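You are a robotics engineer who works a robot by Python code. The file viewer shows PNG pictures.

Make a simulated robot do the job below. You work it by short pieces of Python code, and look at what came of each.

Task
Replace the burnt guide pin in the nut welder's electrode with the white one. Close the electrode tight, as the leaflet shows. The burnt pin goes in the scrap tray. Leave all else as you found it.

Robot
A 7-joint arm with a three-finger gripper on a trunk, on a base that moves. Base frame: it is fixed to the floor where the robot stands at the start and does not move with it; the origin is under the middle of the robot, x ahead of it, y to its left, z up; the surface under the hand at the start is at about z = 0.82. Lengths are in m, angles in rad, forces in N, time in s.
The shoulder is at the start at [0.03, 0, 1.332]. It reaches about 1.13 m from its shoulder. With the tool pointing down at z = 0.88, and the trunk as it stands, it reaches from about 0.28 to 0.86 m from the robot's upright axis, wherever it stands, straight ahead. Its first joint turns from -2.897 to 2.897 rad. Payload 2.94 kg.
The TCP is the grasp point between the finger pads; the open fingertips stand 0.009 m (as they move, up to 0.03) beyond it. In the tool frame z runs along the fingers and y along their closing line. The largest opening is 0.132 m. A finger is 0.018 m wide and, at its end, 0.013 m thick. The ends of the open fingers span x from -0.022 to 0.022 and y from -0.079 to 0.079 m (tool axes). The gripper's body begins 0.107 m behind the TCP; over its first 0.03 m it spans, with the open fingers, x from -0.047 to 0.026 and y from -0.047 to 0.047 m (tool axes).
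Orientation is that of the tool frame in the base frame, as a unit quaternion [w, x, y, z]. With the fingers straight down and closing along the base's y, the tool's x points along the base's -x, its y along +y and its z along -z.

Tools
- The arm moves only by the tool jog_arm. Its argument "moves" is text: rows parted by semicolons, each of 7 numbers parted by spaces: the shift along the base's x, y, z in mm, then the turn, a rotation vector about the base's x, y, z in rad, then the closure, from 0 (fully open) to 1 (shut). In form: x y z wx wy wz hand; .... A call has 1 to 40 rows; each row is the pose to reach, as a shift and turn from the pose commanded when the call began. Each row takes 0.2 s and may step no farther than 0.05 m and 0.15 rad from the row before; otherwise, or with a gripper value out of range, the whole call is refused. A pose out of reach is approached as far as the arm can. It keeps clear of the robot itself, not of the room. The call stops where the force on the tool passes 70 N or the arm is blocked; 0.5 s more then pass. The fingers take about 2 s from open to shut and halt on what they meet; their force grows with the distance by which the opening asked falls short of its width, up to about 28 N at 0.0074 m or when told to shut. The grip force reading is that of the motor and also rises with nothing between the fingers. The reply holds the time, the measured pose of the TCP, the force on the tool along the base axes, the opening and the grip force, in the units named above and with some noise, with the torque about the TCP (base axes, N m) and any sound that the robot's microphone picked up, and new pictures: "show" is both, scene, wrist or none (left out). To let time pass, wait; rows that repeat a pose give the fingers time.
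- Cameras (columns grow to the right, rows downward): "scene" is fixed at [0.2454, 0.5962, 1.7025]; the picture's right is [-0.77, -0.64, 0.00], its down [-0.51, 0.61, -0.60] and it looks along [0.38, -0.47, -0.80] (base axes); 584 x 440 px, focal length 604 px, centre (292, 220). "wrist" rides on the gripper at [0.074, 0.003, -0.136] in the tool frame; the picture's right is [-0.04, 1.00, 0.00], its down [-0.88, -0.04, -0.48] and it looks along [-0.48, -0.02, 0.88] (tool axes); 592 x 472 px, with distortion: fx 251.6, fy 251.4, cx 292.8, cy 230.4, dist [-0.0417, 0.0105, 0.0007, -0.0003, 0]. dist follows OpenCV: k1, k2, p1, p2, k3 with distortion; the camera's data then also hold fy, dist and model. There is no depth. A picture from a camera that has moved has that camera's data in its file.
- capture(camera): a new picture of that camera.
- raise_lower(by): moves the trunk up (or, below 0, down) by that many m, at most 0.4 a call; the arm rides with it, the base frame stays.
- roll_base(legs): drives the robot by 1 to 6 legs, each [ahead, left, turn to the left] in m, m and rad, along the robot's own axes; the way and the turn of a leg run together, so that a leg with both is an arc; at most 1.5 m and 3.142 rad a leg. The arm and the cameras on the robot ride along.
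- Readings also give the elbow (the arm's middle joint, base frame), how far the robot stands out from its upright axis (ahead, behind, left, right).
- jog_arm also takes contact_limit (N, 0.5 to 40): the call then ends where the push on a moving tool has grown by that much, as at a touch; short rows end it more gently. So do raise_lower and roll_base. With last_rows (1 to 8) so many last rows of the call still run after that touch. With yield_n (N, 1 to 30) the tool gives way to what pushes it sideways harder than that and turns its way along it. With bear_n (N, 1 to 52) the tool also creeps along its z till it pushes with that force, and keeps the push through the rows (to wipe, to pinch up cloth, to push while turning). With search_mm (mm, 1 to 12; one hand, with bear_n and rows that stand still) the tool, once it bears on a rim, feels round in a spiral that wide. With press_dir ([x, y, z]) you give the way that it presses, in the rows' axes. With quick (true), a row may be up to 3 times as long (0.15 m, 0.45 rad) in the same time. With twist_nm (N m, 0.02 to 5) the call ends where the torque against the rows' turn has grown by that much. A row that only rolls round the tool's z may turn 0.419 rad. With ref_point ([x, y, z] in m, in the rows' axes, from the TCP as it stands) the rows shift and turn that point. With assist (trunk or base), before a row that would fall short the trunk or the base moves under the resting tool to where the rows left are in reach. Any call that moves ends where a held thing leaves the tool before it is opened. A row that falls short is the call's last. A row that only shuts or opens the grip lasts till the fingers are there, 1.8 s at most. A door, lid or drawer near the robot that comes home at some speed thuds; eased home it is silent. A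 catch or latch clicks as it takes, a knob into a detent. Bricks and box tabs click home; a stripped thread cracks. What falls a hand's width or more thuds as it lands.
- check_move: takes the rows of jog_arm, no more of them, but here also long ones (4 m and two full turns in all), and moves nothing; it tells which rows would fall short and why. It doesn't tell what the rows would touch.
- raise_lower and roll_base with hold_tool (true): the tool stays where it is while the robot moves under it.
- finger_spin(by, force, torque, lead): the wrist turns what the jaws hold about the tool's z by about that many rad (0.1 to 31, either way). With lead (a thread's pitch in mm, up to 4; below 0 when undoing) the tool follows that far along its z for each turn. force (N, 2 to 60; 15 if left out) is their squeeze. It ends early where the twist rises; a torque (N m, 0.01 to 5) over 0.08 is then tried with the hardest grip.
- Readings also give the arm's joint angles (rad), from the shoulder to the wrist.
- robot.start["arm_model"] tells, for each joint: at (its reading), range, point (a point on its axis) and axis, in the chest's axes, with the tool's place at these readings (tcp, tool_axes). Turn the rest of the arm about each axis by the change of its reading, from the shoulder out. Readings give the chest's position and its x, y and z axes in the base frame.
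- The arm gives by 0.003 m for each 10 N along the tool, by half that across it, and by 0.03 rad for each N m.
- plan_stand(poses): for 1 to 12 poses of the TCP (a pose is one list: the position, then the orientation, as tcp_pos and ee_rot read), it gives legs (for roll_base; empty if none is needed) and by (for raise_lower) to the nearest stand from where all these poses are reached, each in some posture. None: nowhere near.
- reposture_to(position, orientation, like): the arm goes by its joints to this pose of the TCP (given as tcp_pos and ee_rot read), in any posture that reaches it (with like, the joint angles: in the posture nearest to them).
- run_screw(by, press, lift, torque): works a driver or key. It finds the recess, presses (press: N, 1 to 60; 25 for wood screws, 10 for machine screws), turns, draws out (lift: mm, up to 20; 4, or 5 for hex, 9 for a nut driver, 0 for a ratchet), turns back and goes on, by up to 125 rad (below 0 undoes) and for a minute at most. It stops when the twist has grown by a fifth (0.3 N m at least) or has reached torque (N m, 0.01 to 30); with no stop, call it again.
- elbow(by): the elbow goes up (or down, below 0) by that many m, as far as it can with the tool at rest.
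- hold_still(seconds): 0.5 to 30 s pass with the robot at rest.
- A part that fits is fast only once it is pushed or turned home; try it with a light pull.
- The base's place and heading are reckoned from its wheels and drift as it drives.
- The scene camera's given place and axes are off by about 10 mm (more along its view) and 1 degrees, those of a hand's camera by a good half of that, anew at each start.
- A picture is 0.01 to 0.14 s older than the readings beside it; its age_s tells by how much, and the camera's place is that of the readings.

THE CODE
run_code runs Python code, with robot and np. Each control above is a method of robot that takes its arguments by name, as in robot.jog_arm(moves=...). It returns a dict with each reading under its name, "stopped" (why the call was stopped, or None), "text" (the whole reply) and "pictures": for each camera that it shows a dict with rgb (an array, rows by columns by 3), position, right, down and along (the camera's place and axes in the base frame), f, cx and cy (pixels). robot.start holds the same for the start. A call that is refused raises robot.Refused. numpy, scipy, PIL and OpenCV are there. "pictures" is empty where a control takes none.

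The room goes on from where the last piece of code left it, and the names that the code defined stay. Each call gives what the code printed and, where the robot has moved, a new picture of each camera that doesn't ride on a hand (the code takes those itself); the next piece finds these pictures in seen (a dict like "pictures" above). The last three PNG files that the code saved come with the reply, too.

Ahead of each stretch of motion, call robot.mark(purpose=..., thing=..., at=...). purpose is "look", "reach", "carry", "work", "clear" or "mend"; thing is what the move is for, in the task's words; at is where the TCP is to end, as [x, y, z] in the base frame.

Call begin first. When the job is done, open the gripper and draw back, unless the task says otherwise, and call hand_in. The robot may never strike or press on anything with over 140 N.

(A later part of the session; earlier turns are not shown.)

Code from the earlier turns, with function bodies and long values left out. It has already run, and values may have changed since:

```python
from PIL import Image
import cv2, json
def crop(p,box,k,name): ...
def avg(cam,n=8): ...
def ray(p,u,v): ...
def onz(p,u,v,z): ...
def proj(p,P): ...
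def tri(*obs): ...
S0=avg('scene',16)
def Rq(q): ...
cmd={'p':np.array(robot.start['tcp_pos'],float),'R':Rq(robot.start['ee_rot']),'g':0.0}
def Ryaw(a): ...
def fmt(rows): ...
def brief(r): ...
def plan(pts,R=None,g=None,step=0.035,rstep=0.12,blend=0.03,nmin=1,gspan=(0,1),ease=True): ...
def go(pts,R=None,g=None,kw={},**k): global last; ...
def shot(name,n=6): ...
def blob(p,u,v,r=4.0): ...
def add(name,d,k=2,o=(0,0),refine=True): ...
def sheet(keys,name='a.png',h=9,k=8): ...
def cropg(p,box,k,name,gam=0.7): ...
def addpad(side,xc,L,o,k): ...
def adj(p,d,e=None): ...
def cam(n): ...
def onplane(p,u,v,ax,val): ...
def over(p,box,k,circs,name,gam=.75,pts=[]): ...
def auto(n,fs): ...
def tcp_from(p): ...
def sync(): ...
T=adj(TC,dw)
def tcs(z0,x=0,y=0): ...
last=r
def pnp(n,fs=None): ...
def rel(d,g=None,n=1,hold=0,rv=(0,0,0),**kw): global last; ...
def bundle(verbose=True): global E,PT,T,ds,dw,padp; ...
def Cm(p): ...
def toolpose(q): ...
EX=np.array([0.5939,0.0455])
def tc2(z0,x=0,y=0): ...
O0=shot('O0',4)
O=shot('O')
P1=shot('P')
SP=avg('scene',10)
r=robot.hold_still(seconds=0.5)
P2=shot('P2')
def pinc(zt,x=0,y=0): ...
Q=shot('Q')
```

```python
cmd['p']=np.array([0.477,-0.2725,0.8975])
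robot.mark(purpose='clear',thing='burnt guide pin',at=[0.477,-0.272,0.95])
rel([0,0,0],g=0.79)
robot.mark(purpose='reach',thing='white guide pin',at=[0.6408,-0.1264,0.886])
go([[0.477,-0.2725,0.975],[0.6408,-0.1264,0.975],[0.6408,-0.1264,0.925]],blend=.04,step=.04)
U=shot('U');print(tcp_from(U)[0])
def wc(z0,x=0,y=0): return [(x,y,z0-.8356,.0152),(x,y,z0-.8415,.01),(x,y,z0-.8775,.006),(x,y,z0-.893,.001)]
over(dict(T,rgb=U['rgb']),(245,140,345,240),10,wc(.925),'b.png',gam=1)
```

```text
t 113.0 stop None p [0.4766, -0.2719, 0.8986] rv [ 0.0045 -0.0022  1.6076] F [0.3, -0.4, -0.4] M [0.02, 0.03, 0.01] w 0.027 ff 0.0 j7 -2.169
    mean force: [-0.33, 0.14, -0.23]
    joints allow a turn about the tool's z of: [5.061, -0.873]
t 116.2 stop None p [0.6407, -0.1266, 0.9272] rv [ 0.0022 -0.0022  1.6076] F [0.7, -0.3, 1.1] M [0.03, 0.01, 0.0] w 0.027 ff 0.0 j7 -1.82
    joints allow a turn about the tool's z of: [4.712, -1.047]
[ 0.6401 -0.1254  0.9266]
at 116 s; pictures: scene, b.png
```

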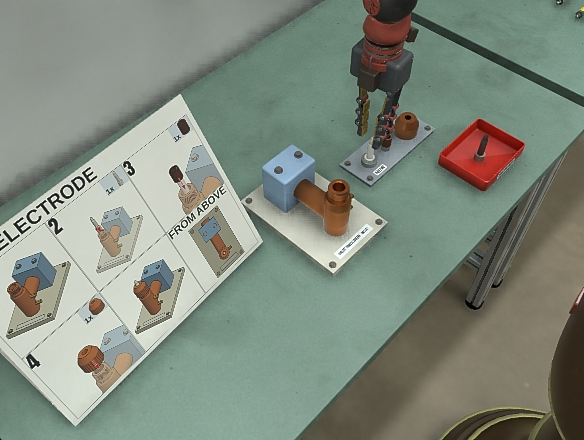

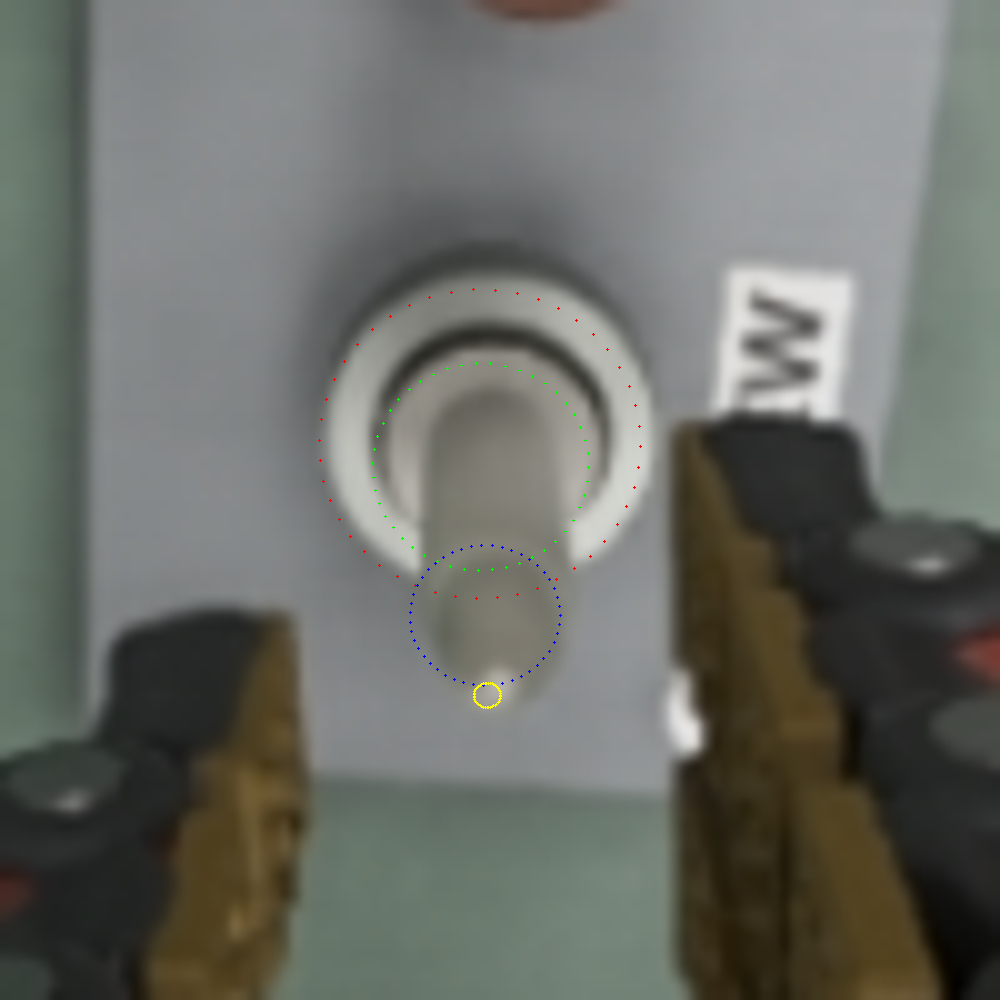

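```python
go([[0.6405,-0.1271,0.886]],step=.018)
V0=shot('V0',4)
rel([0,0,0],g=0.98,hold=1)
V=shot('V')
over(dict(T,rgb=V0['rgb']),(245,160,345,260),10,wc(.886),'a.png',gam=1);over(dict(T,rgb=V['rgb']),(245,160,345,260),10,wc(.886),'b.png',gam=1)
```

```text
t 117.3 stop None p [0.6399, -0.1273, 0.887] rv [ 0.0022 -0.0022  1.6076] F [0.5, -0.6, 0.7] M [-0.02, 0.0, -0.03] w 0.027 ff 0.0 j7 -1.822
    joints allow a turn about the tool's z of: [4.712, -1.047]
t 118.4 stop None p [0.6396, -0.1273, 0.8872] rv [ 0.0022 -0.0022  1.6076] F [0.2, -0.3, 0.2] M [0.0, -0.01, -0.03] w 0.0115 ff 20.7 j7 -1.822
    mean force: [-0.03, 0.17, 0.11]
    joints allow a turn about the tool's z of: [4.712, -1.047]
at 118 s; pictures: scene, a.png, b.png
```

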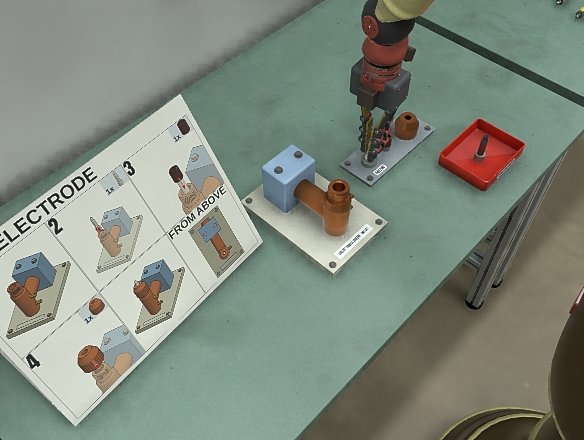

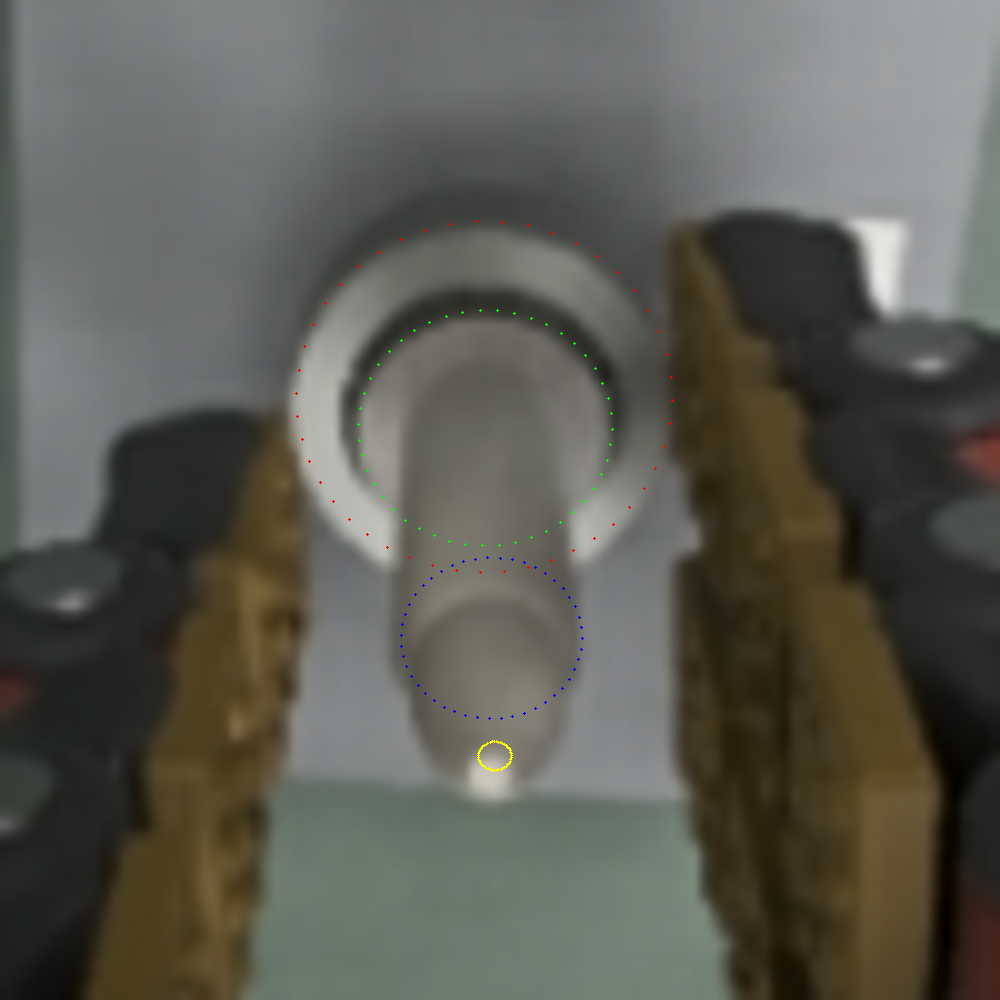

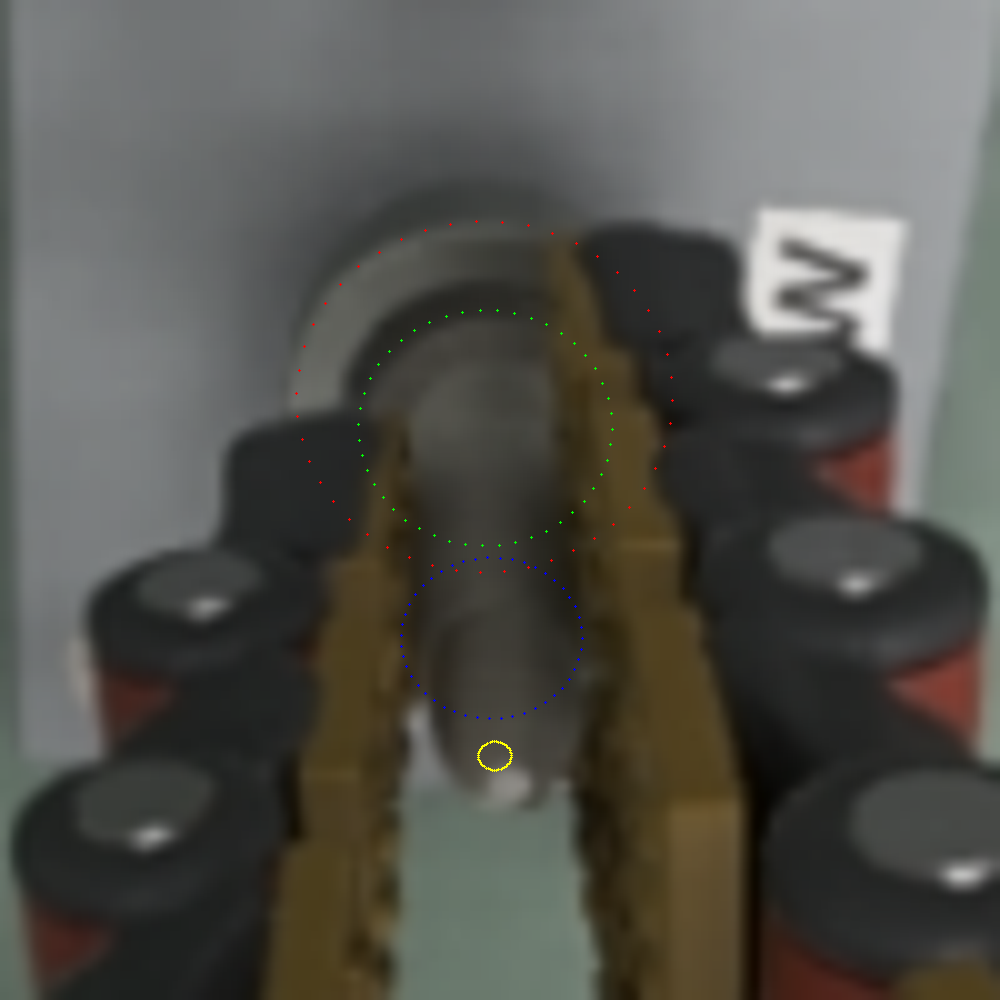

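```python
robot.mark(purpose='carry',thing='white guide pin',at=[0.5945,0.0455,0.983])
cmd['g']=1.0
go([[0.6405,-0.1271,1.045],[0.5945,0.0455,1.05],[0.5945,0.0455,1.022]],blend=.09,step=.032)
X1=shot('X1');print(tcp_from(X1)[0]);SX=avg('scene',10)
z0=last['tcp_pos'][2]
over(dict(T,rgb=X1['rgb']),(245,140,345,260),9,[(0,0,z0-.9465,.0168),(0,0,z0-.9465,.0108),(0,0,.0455,.01),(0,0,.0625,.01),(0,0,-.008,.001)],'a.png',gam=.8)
over(cam(SX),(315,150,365,210),16,[(*EX,.9465,.0108),(*EX,z0-.0625,.01),(*EX,z0-.0455,.01)],'b.png')
```

```text
t 121.7 stop None p [0.5948, 0.0447, 1.0209] rv [ 0.0045 -0.      1.6076] F [-0.4, -0.6, 0.5] M [0.0, -0.03, 0.0] w 0.0109 ff 20.9 j7 -1.531
    joints allow a turn about the tool's z of: [4.538, -1.396]
[0.5952 0.0478 1.021 ]
at 122 s; pictures: scene, a.png, b.png
```

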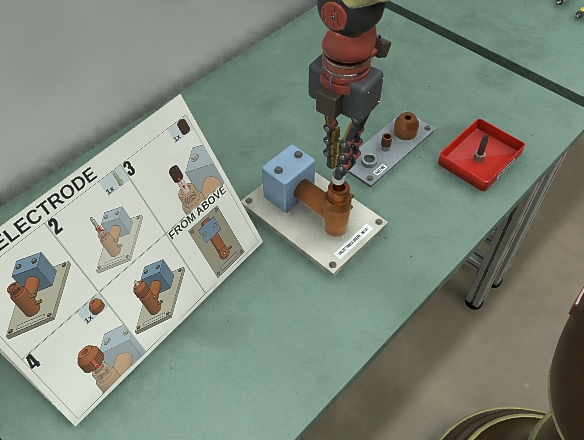

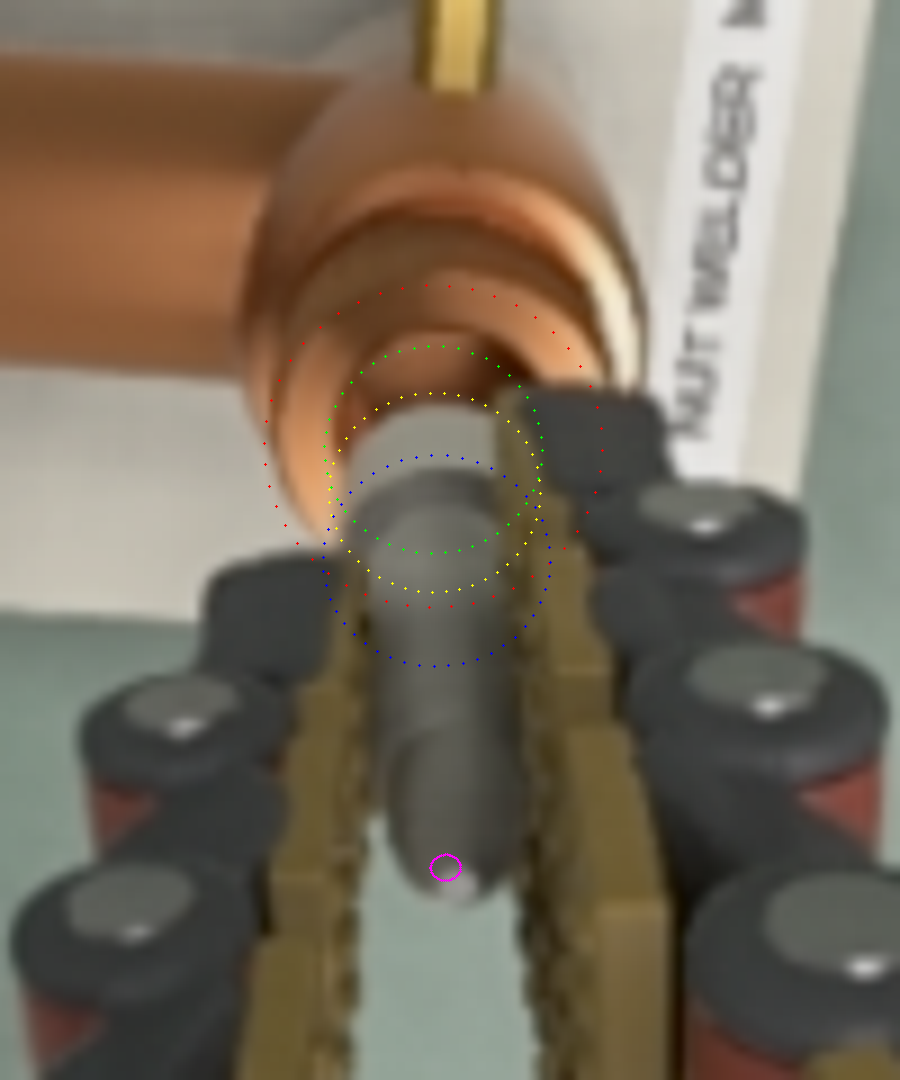

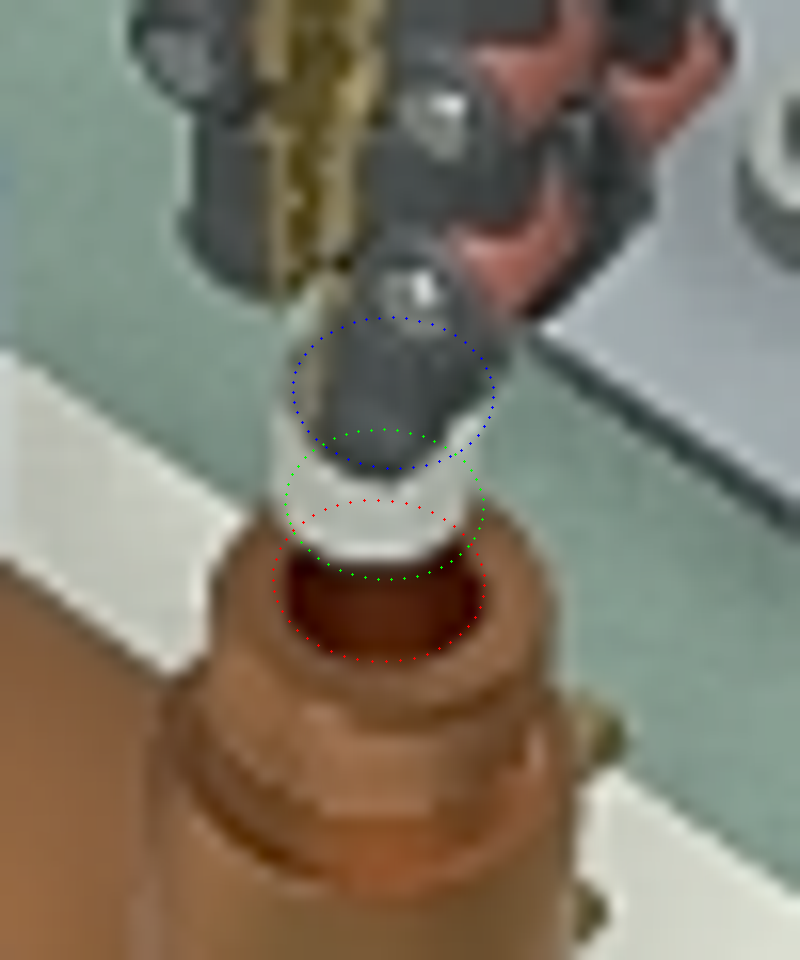

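```python
rel([-0.6,-1.6,-10.5],n=2,hold=1)
X2=shot('X2');print(tcp_from(X2)[0]);SX=avg('scene',10)
z0=last['tcp_pos'][2]
over(dict(T,rgb=X2['rgb']),(260,155,330,215),15,[(0,0,z0-.9465,.0168),(0,0,z0-.9465,.0108),(0,0,.0435,.01),(0,0,.06,.01)],'a.png',gam=.8)
over(cam(SX),(315,150,365,210),16,[(*EX,.9465,.0108),(*EX,z0-.06,.01)],'b.png')
```

```text
t 122.9 stop None p [0.595, 0.0429, 1.0132] rv [ 0.0022 -0.0022  1.6076] F [0.8, -0.7, -0.5] M [0.0, 0.01, 0.0] w 0.0109 ff 21.0 j7 -1.538
    joints allow a turn about the tool's z of: [4.538, -1.396]
[0.5948 0.0442 1.0113]
at 123 s; pictures: scene, a.png, b.png
```

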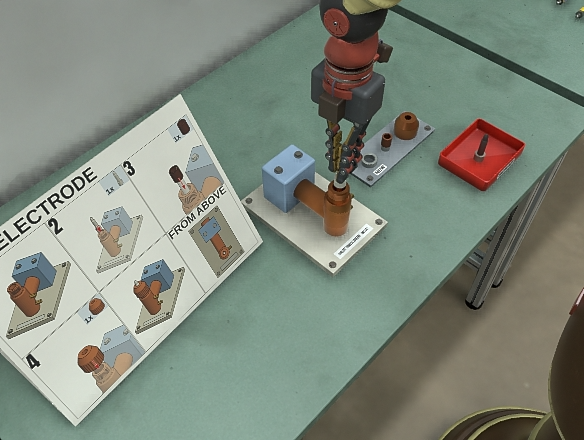

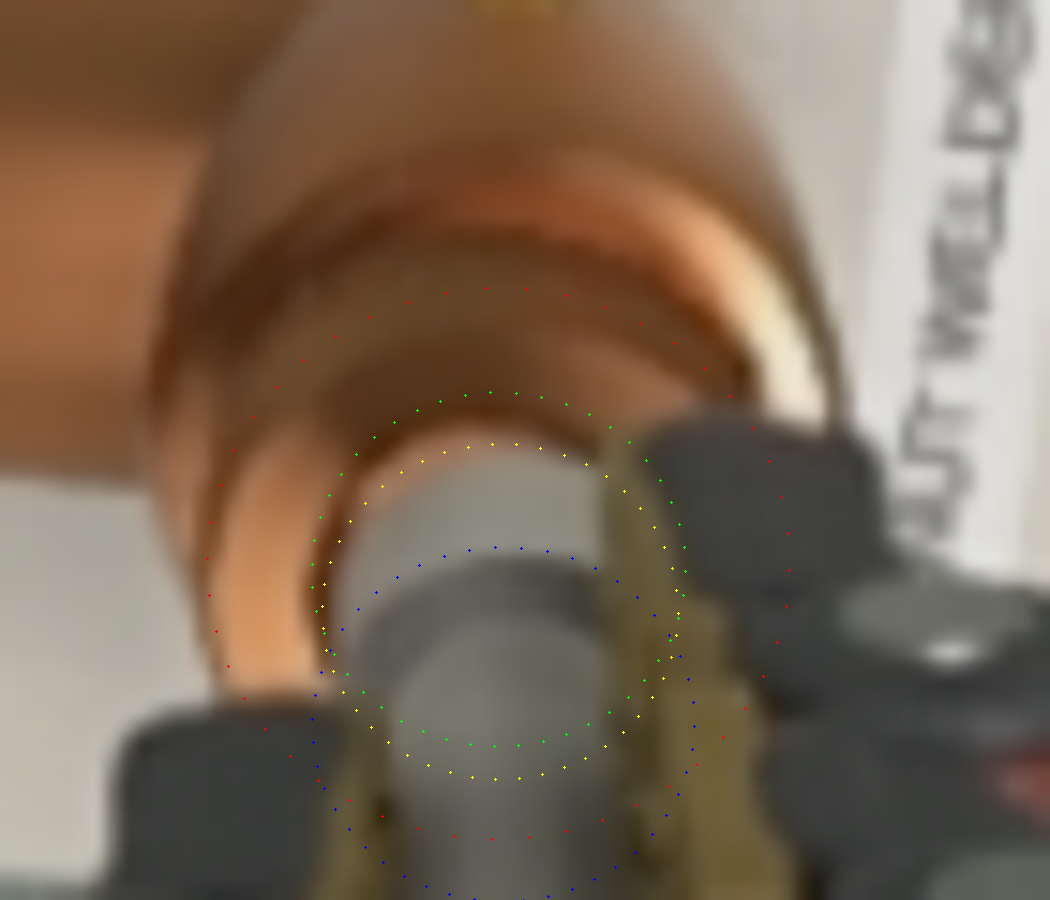

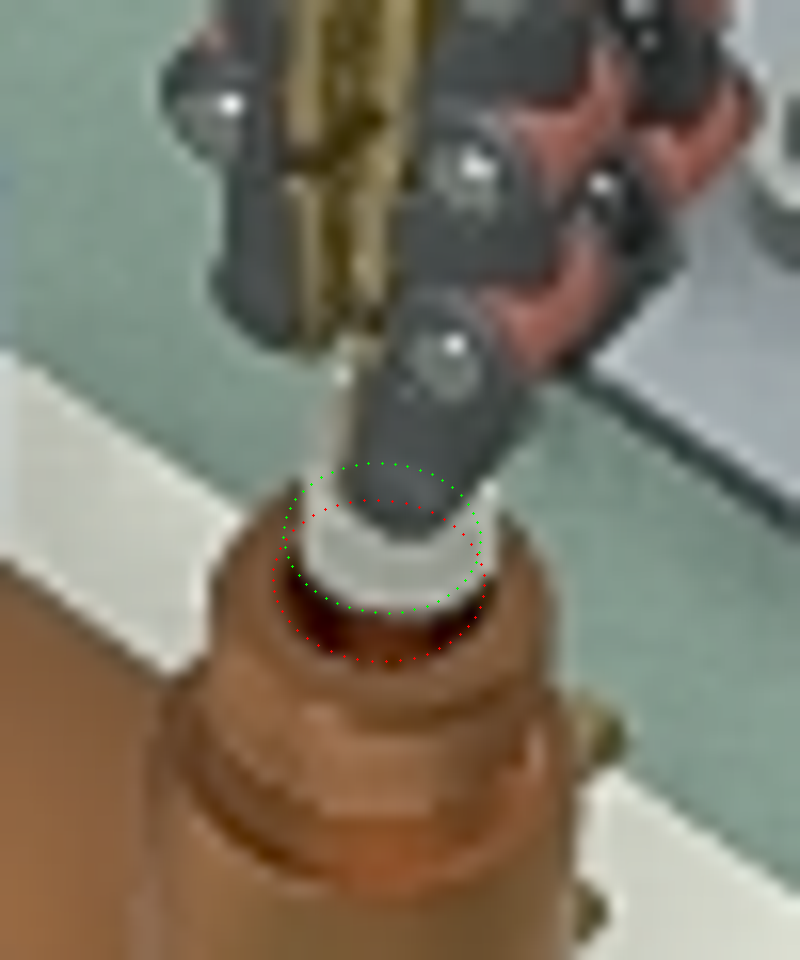

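```python
def shift(a,b,box):
    x0,y0,x1,y1=box;A=cv2.cvtColor(a['rgb'],cv2.COLOR_RGB2GRAY).astype(np.float32);B_=cv2.cvtColor(b['rgb'],cv2.COLOR_RGB2GRAY).astype(np.float32)
    w=np.array([[1,0,x0],[0,1,y0]],np.float32)
    c,w=cv2.findTransformECC(A[y0:y1,x0:x1],B_,w,cv2.MOTION_TRANSLATION,(3,100,1e-6),None,1);return w[:,2]-[x0,y0],c
r=robot.hold_still(seconds=0.6);last=r;brief(r)
X3=shot('X3');print(tcp_from(X3)[0],shift(X2,X3,(262,150,325,182)))
```

```text
t 123.5 stop None p [0.5948, 0.043, 1.0131] rv [ 0.0045 -0.      1.6076] F [1.1, 0.6, -1.3] M [-0.02, 0.0, -0.05] w 0.0109 ff 20.6 j7 -1.536
    mean force: [-0.04, -0.43, -0.17]
[0.5945 0.0443 1.0112] (array([-0.3106,  0.0296]), 0.9965756293765533)
at 124 s; pictures: scene
```

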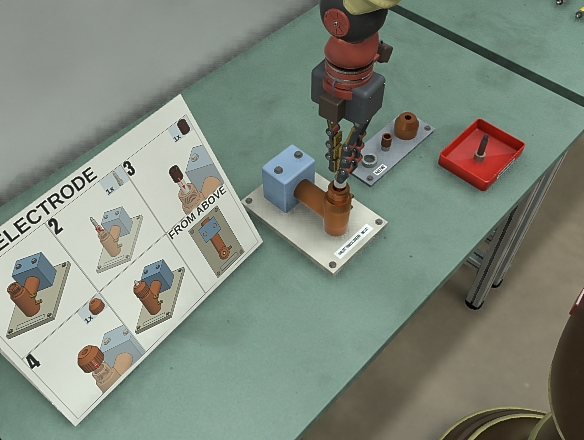

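```python
rows=[[0.9,1.0,-1.5,1.0]]+[[0.9,1.0,-z,1.0] for z in np.arange(4,33,3.5)]
r=robot.jog_arm(moves=fmt(rows),contact_limit=5);last=r;brief(r)
X4=shot('X4');print(tcp_from(X4)[0]);SX=avg('scene',10)
z0=last['tcp_pos'][2]
over(dict(T,rgb=X4['rgb']),(245,150,345,260),10,[(0,0,z0-.9465,.0168),(0,0,z0-.9465,.0108),(0,0,.0435,.01),(0,0,.06,.01),(0,0,-.008,.001)],'a.png',gam=.6)
over(cam(SX),(315,150,365,210),16,[(*EX,.9465,.0108)],'b.png')
```

```text
Traceback (most recent call last):
  File "code40", line 3, in <module>
    r=robot.jog_arm(moves=fmt(rows),contact_limit=5);last=r;brief(r)
Refused: a row must be a list of 7 entries
at 124 s; pictures: none, as the robot has not moved
```

```python
rows=[[0.9,1.0,-1.5,0,0,0,1.0]]+[[0.9,1.0,-z,0,0,0,1.0] for z in np.arange(4,33,3.5)]
r=robot.jog_arm(moves=fmt(rows),contact_limit=5);last=r;brief(r)
X4=shot('X4');print(tcp_from(X4)[0]);SX=avg('scene',10)
z0=last['tcp_pos'][2]
over(dict(T,rgb=X4['rgb']),(245,150,345,260),10,[(0,0,z0-.9465,.0168),(0,0,z0-.9465,.0108),(0,0,.0435,.01),(0,0,.06,.01),(0,0,-.008,.001)],'a.png',gam=.6)
over(cam(SX),(315,150,365,210),16,[(*EX,.9465,.0108)],'b.png')
```

```text
t 125.8 stop None p [0.5948, 0.0444, 0.9836] rv [ 0.0022 -0.0022  1.6076] F [0.9, 0.1, 3.6] M [0.05, -0.01, -0.01] w 0.0109 ff 20.8 j7 -1.536
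    joints allow a turn about the tool's z of: [4.538, -1.396]
[0.5938 0.0463 0.9824]
at 126 s; pictures: scene, a.png, b.png
```

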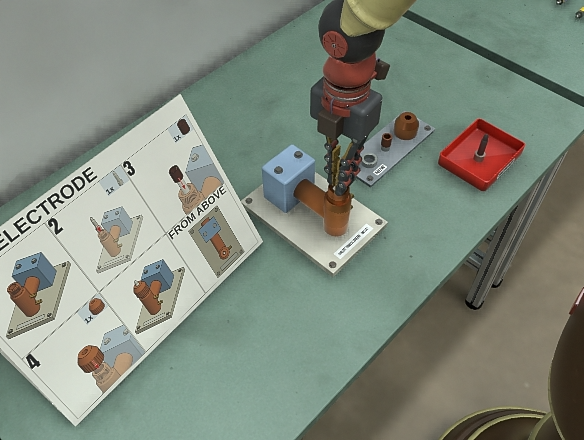

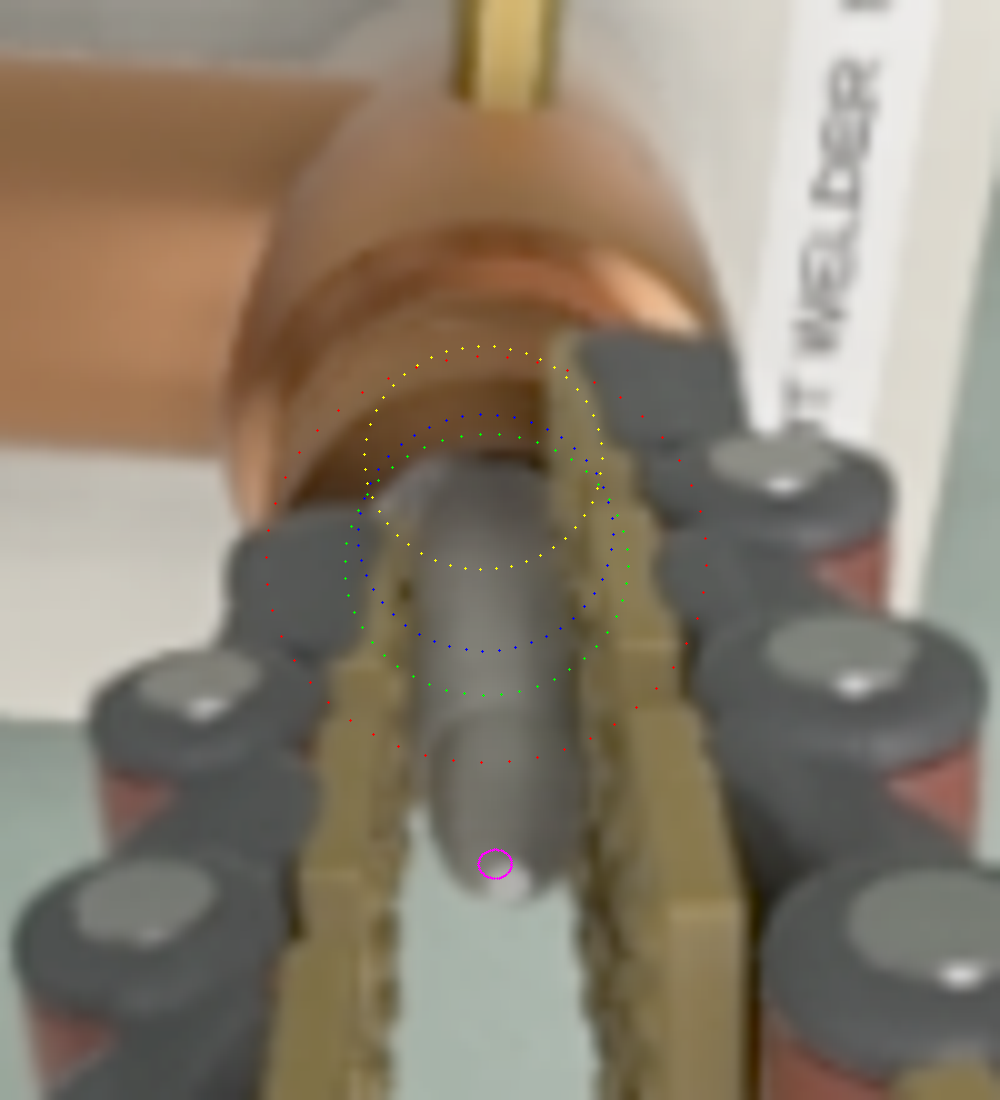

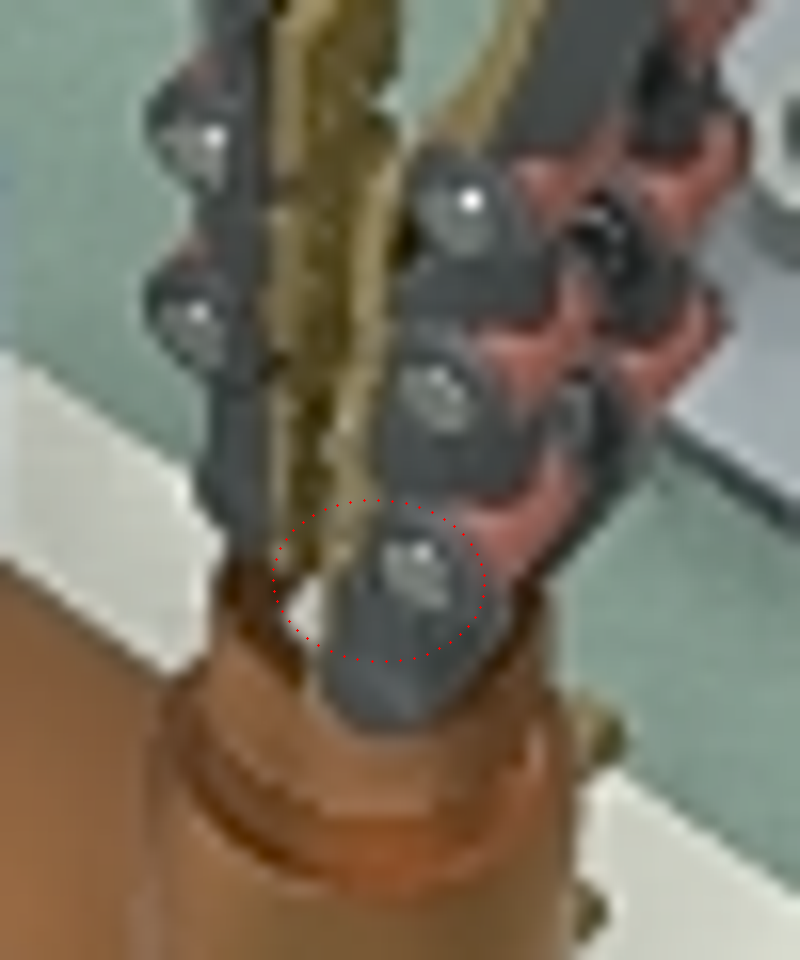

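```python
robot.mark(purpose='work',thing='white guide pin',at=[0.5945,0.0452,0.981])
cmd['p']=np.array([0.5945,0.0452,0.9805])
r=rel([0,0,-4.5],n=3,hold=2)
X5=shot('X5');print(tcp_from(X5)[0],'neck',shift(X4,X5,(262,150,325,182)),'tip',shift(X4,X5,(288,228,301,244)),'vs burnt',shift(O,X5,(262,150,325,182)))
```

```text
t 126.9 stop None p [0.5952, 0.0442, 0.9834] rv [ 0.0045 -0.0022  1.6076] F [-1.2, 0.9, 13.4] M [0.03, 0.1, 0.02] w 0.0109 ff 20.2 j7 -1.538
    mean force: [-1.52, 0.33, 13.46]
    joints allow a turn about the tool's z of: [4.538, -1.396]
[0.5941 0.0462 0.9822] neck (array([0.1938, 0.1809]), 0.9984165413182128) tip (array([-0.2235, -0.2007]), 0.996904944299347) vs burnt (array([ 0.3394, -0.1527]), 0.9965989642287056)
at 127 s; pictures: scene
```

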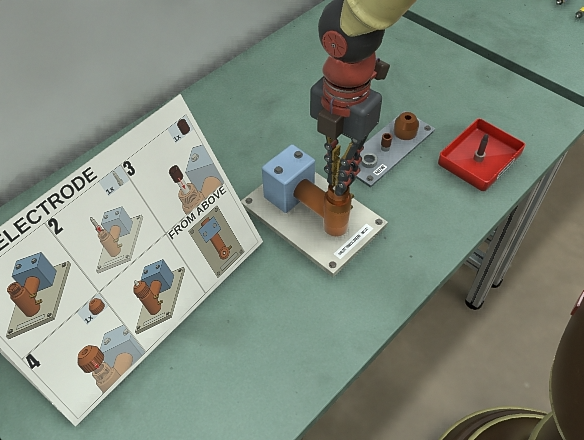

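```python
r=rel([0,0,8.0],n=3,hold=2)
X6=shot('X6');print(tcp_from(X6)[0],'neck',shift(X4,X6,(262,150,325,182)),'tip',shift(X4,X6,(288,228,301,244)))
```

```text
t 128.0 stop None p [0.5939, 0.0444, 0.9825] rv [ 0.0022 -0.0022  1.6076] F [1.6, 0.5, -0.9] M [0.04, -0.07, -0.02] w 0.0109 ff 20.6 j7 -1.536
    mean force: [1.51, 0.32, -0.75]
    joints allow a turn about the tool's z of: [4.538, -1.396]
[0.5938 0.0457 0.9834] neck (array([ 0.186 , -0.1346]), 0.9987650244770686) tip (array([-0.2488, -0.2073]), 0.9962127532047363)
at 128 s; pictures: scene
```

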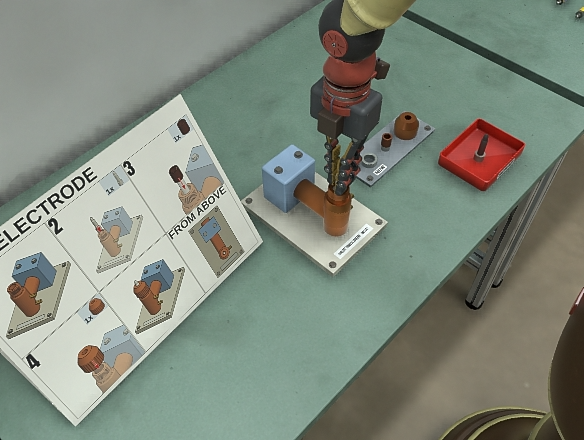

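```python
r=rel([0,0,2.2],n=1,hold=3)
X7=shot('X7');print(tcp_from(X7)[0],'neck',shift(X4,X7,(262,150,325,182)),'tip',shift(X4,X7,(288,228,301,244)))
```

```text
t 128.9 stop None p [0.5939, 0.0431, 0.9849] rv [ 0.0022 -0.0045  1.6076] F [2.0, 0.7, -0.2] M [0.05, -0.1, 0.01] w 0.0109 ff 20.5 j7 -1.538
    mean force: [1.83, 0.85, -0.55]
    joints allow a turn about the tool's z of: [4.538, -1.396]
[0.5956 0.0456 0.986 ] neck (array([ 0.2064, -0.6986]), 0.9971089657743467) tip (array([-0.2194, -0.2102]), 0.9962960938416375)
at 129 s; pictures: scene
```

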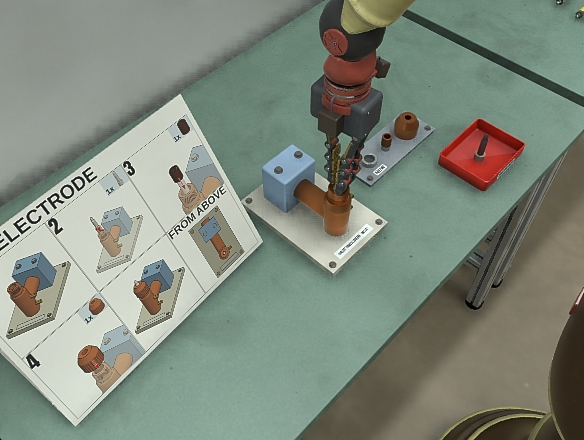

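```python
def side(ps,box,k,name):
    L=[]
    for p in ps:
        a=p['rgb'][box[1]:box[3],box[0]:box[2]].astype(float);c=a[:,a.shape[1]//2-5:a.shape[1]//2+5];c=c[25:65]
        a=np.clip(a/np.percentile(c,90)*170,0,255).astype(np.uint8);a=cv2.resize(a,None,fx=k,fy=k,interpolation=cv2.INTER_CUBIC)
        for y in range(0,a.shape[0],5*k): a[y,:12]=(255,0,0);a[y,-12:]=(255,0,0)
        L.append(a)
    Image.fromarray(np.hstack(L)).save(name)
side([O,X5,O0,V0],(278,170,310,250),11,'a.png')
SZ=avg('scene',12)
c=cam(SZ);b=onz(c,479.5,156,.822);print(b)
crop(SZ,(465,125,500,165),22,'b.png');crop(S0,(352,130,387,170),22,'c.png')
```

```text
[ 0.4786 -0.2787  0.822 ]
at 129 s; pictures: a.png, b.png, c.png
```

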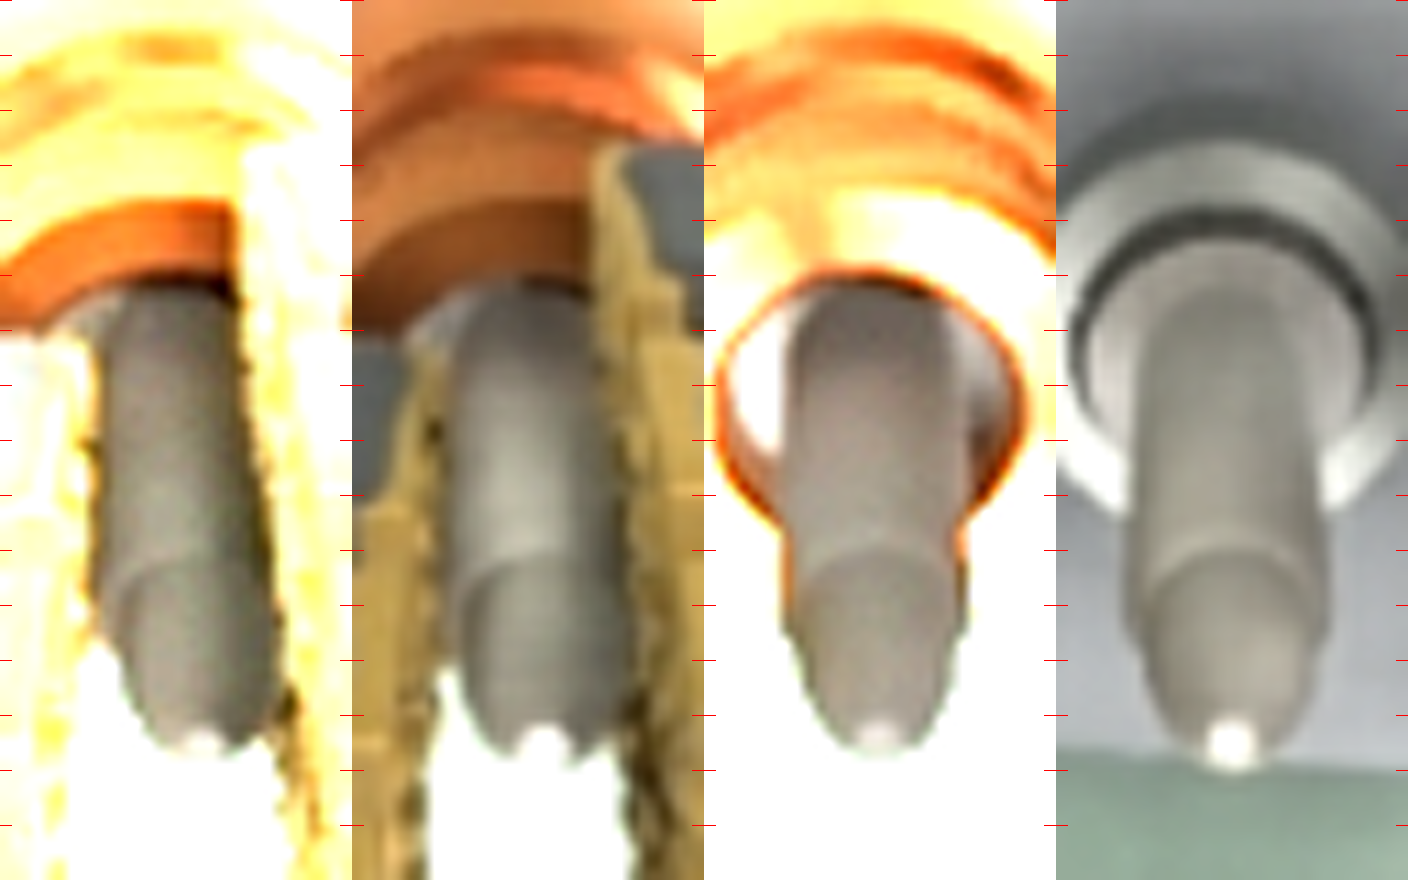

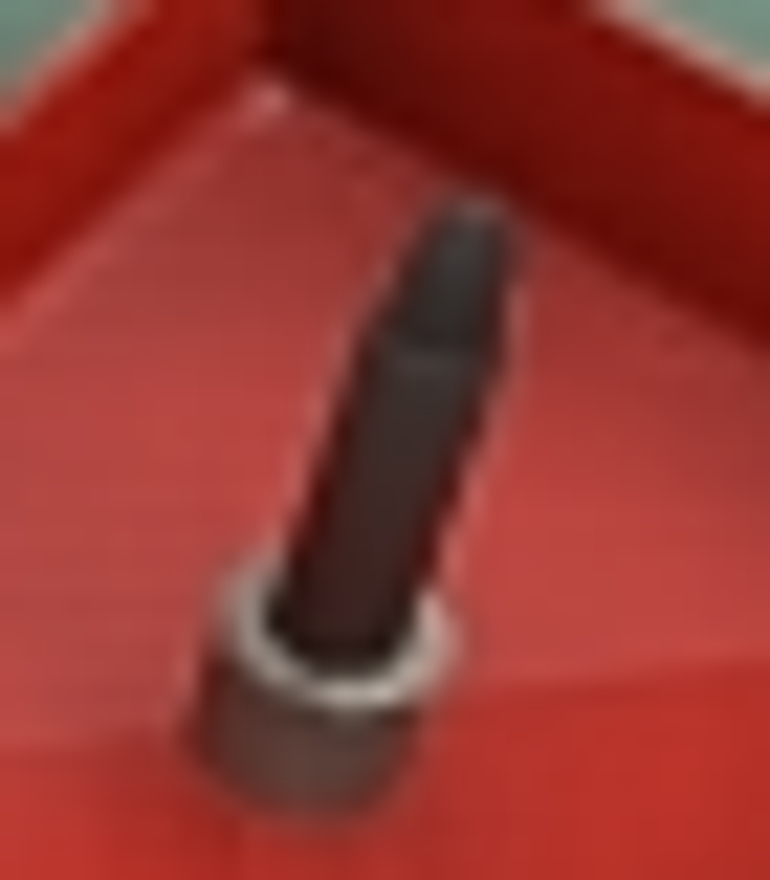

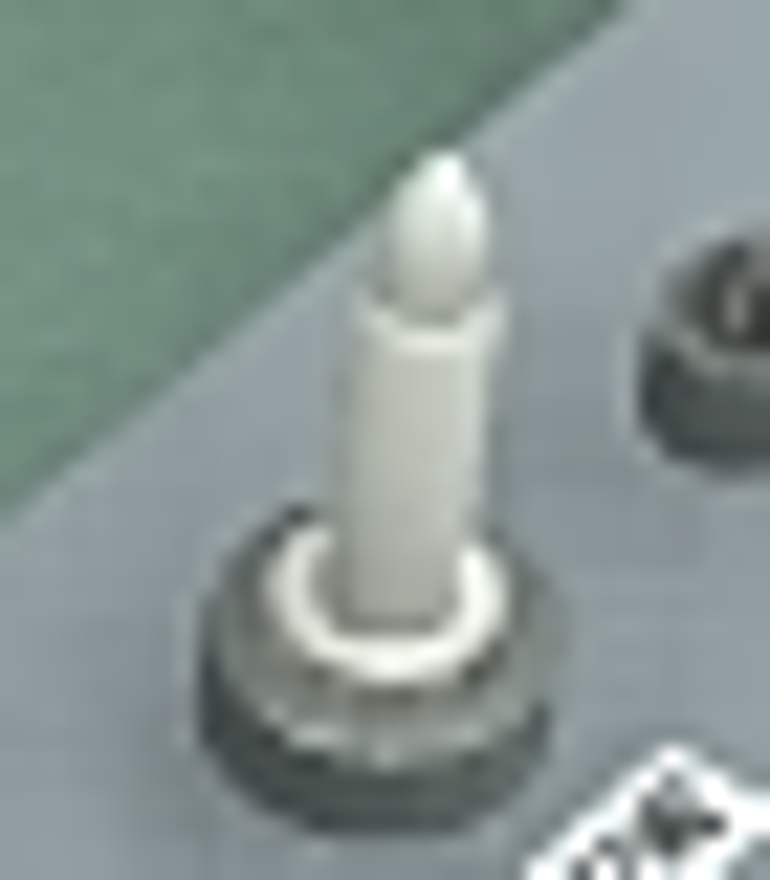

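```python
robot.mark(purpose='work',thing='white guide pin',at=[0.595,0.0454,0.982])
rows=[[0.5,0.3,-z,0,0,0,1.0] for z in (2.5,6,10,14,17,17,17,17)]
r=robot.jog_arm(moves=fmt(rows));last=r;brief(r);cmd['p']=cmd['p']+np.array([.5,.3,-17])/1000
X8=shot('X8');print(tcp_from(X8)[0],'neck',shift(X4,X8,(262,150,325,182)),'tip',shift(X4,X8,(288,228,301,244)))
```

```text
t 130.6 stop None p [0.5958, 0.045, 0.9819] rv [-0.     -0.      1.6076] F [-6.2, -1.3, 29.5] M [-0.06, 0.23, -0.07] w 0.0109 ff 20.8 j7 -1.529
    mean force: [-5.58, -1.38, 29.46]
    joints allow a turn about the tool's z of: [4.538, -1.396]
[0.5961 0.0447 0.9817] neck (array([1.0454, 0.0847]), 0.9971349182131022) tip (array([-0.645 , -0.1004]), 0.9903125555834967)
at 131 s; pictures: scene
```

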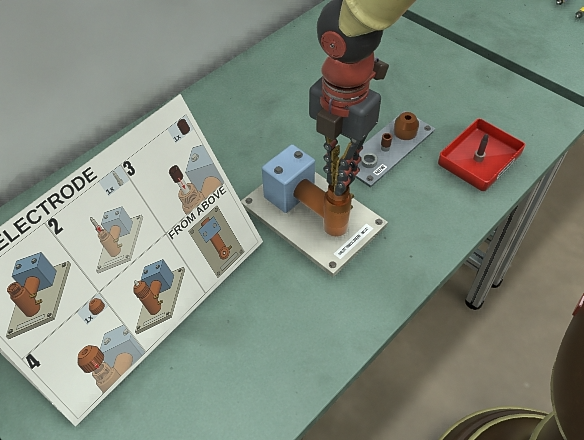

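```python
rows=[[0,0,z,0,0,0,1.0] for z in (5,10,13,15,16.2,16.2,16.2,16.2)]
r=robot.jog_arm(moves=fmt(rows));last=r;brief(r);cmd['p']=cmd['p']+np.array([0,0,16.2])/1000
X9=shot('X9');print(tcp_from(X9)[0],'neck',shift(X4,X9,(262,150,325,182)),'tip',shift(X4,X9,(288,228,301,244)))
```

```text
t 132.3 stop None p [0.5948, 0.0446, 0.9855] rv [-0.     -0.0022  1.6076] F [0.1, -0.2, 0.1] M [0.0, -0.04, 0.03] w 0.0109 ff 20.3 j7 -1.536
    mean force: [0.27, 0.55, -0.46]
    joints allow a turn about the tool's z of: [4.538, -1.396]
[0.5953 0.0453 0.985 ] neck (array([ 0.5312, -0.6708]), 0.996337670846314) tip (array([-0.6293, -0.117 ]), 0.9921338870495646)
at 132 s; pictures: scene
```

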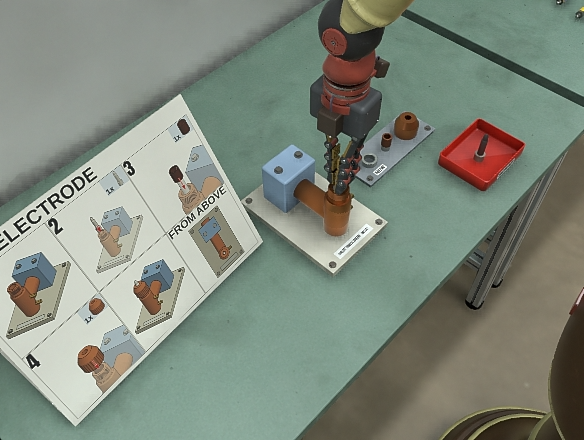

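```python
robot.mark(purpose='work',thing='white guide pin',at=[0.595,0.0454,1.012])
r=rel([0,0,27],n=7,contact_limit=6)
Y1=shot('Y1');print(tcp_from(Y1)[0],'tip',shift(X4,Y1,(288,228,301,244)));SX=avg('scene',10)
z0=(last['tcp_pos'][2]+tcp_from(Y1)[0][2])/2
over(dict(T,rgb=Y1['rgb']),(260,155,330,215),15,[(0,0,z0-.9465,.0168),(0,0,z0-.9465,.0108),(0,0,.0435,.01),(0,0,.06,.01)],'a.png',gam=.8)
over(cam(SX),(315,150,365,210),16,[(*EX,.9465,.0108),(*EX,z0-.06,.01)],'b.png')
```

```text
t 134.1 stop None p [0.5942, 0.045, 1.0141] rv [-0.     -0.0022  1.6076] F [-0.3, 0.4, -0.2] M [0.0, 0.01, 0.02] w 0.0109 ff 20.1 j7 -1.532
    joints allow a turn about the tool's z of: [4.538, -1.396]
[0.5947 0.0466 1.0125] tip (array([-0.5847, -0.035 ]), 0.9906296519025083)
at 134 s; pictures: scene, a.png, b.png
```

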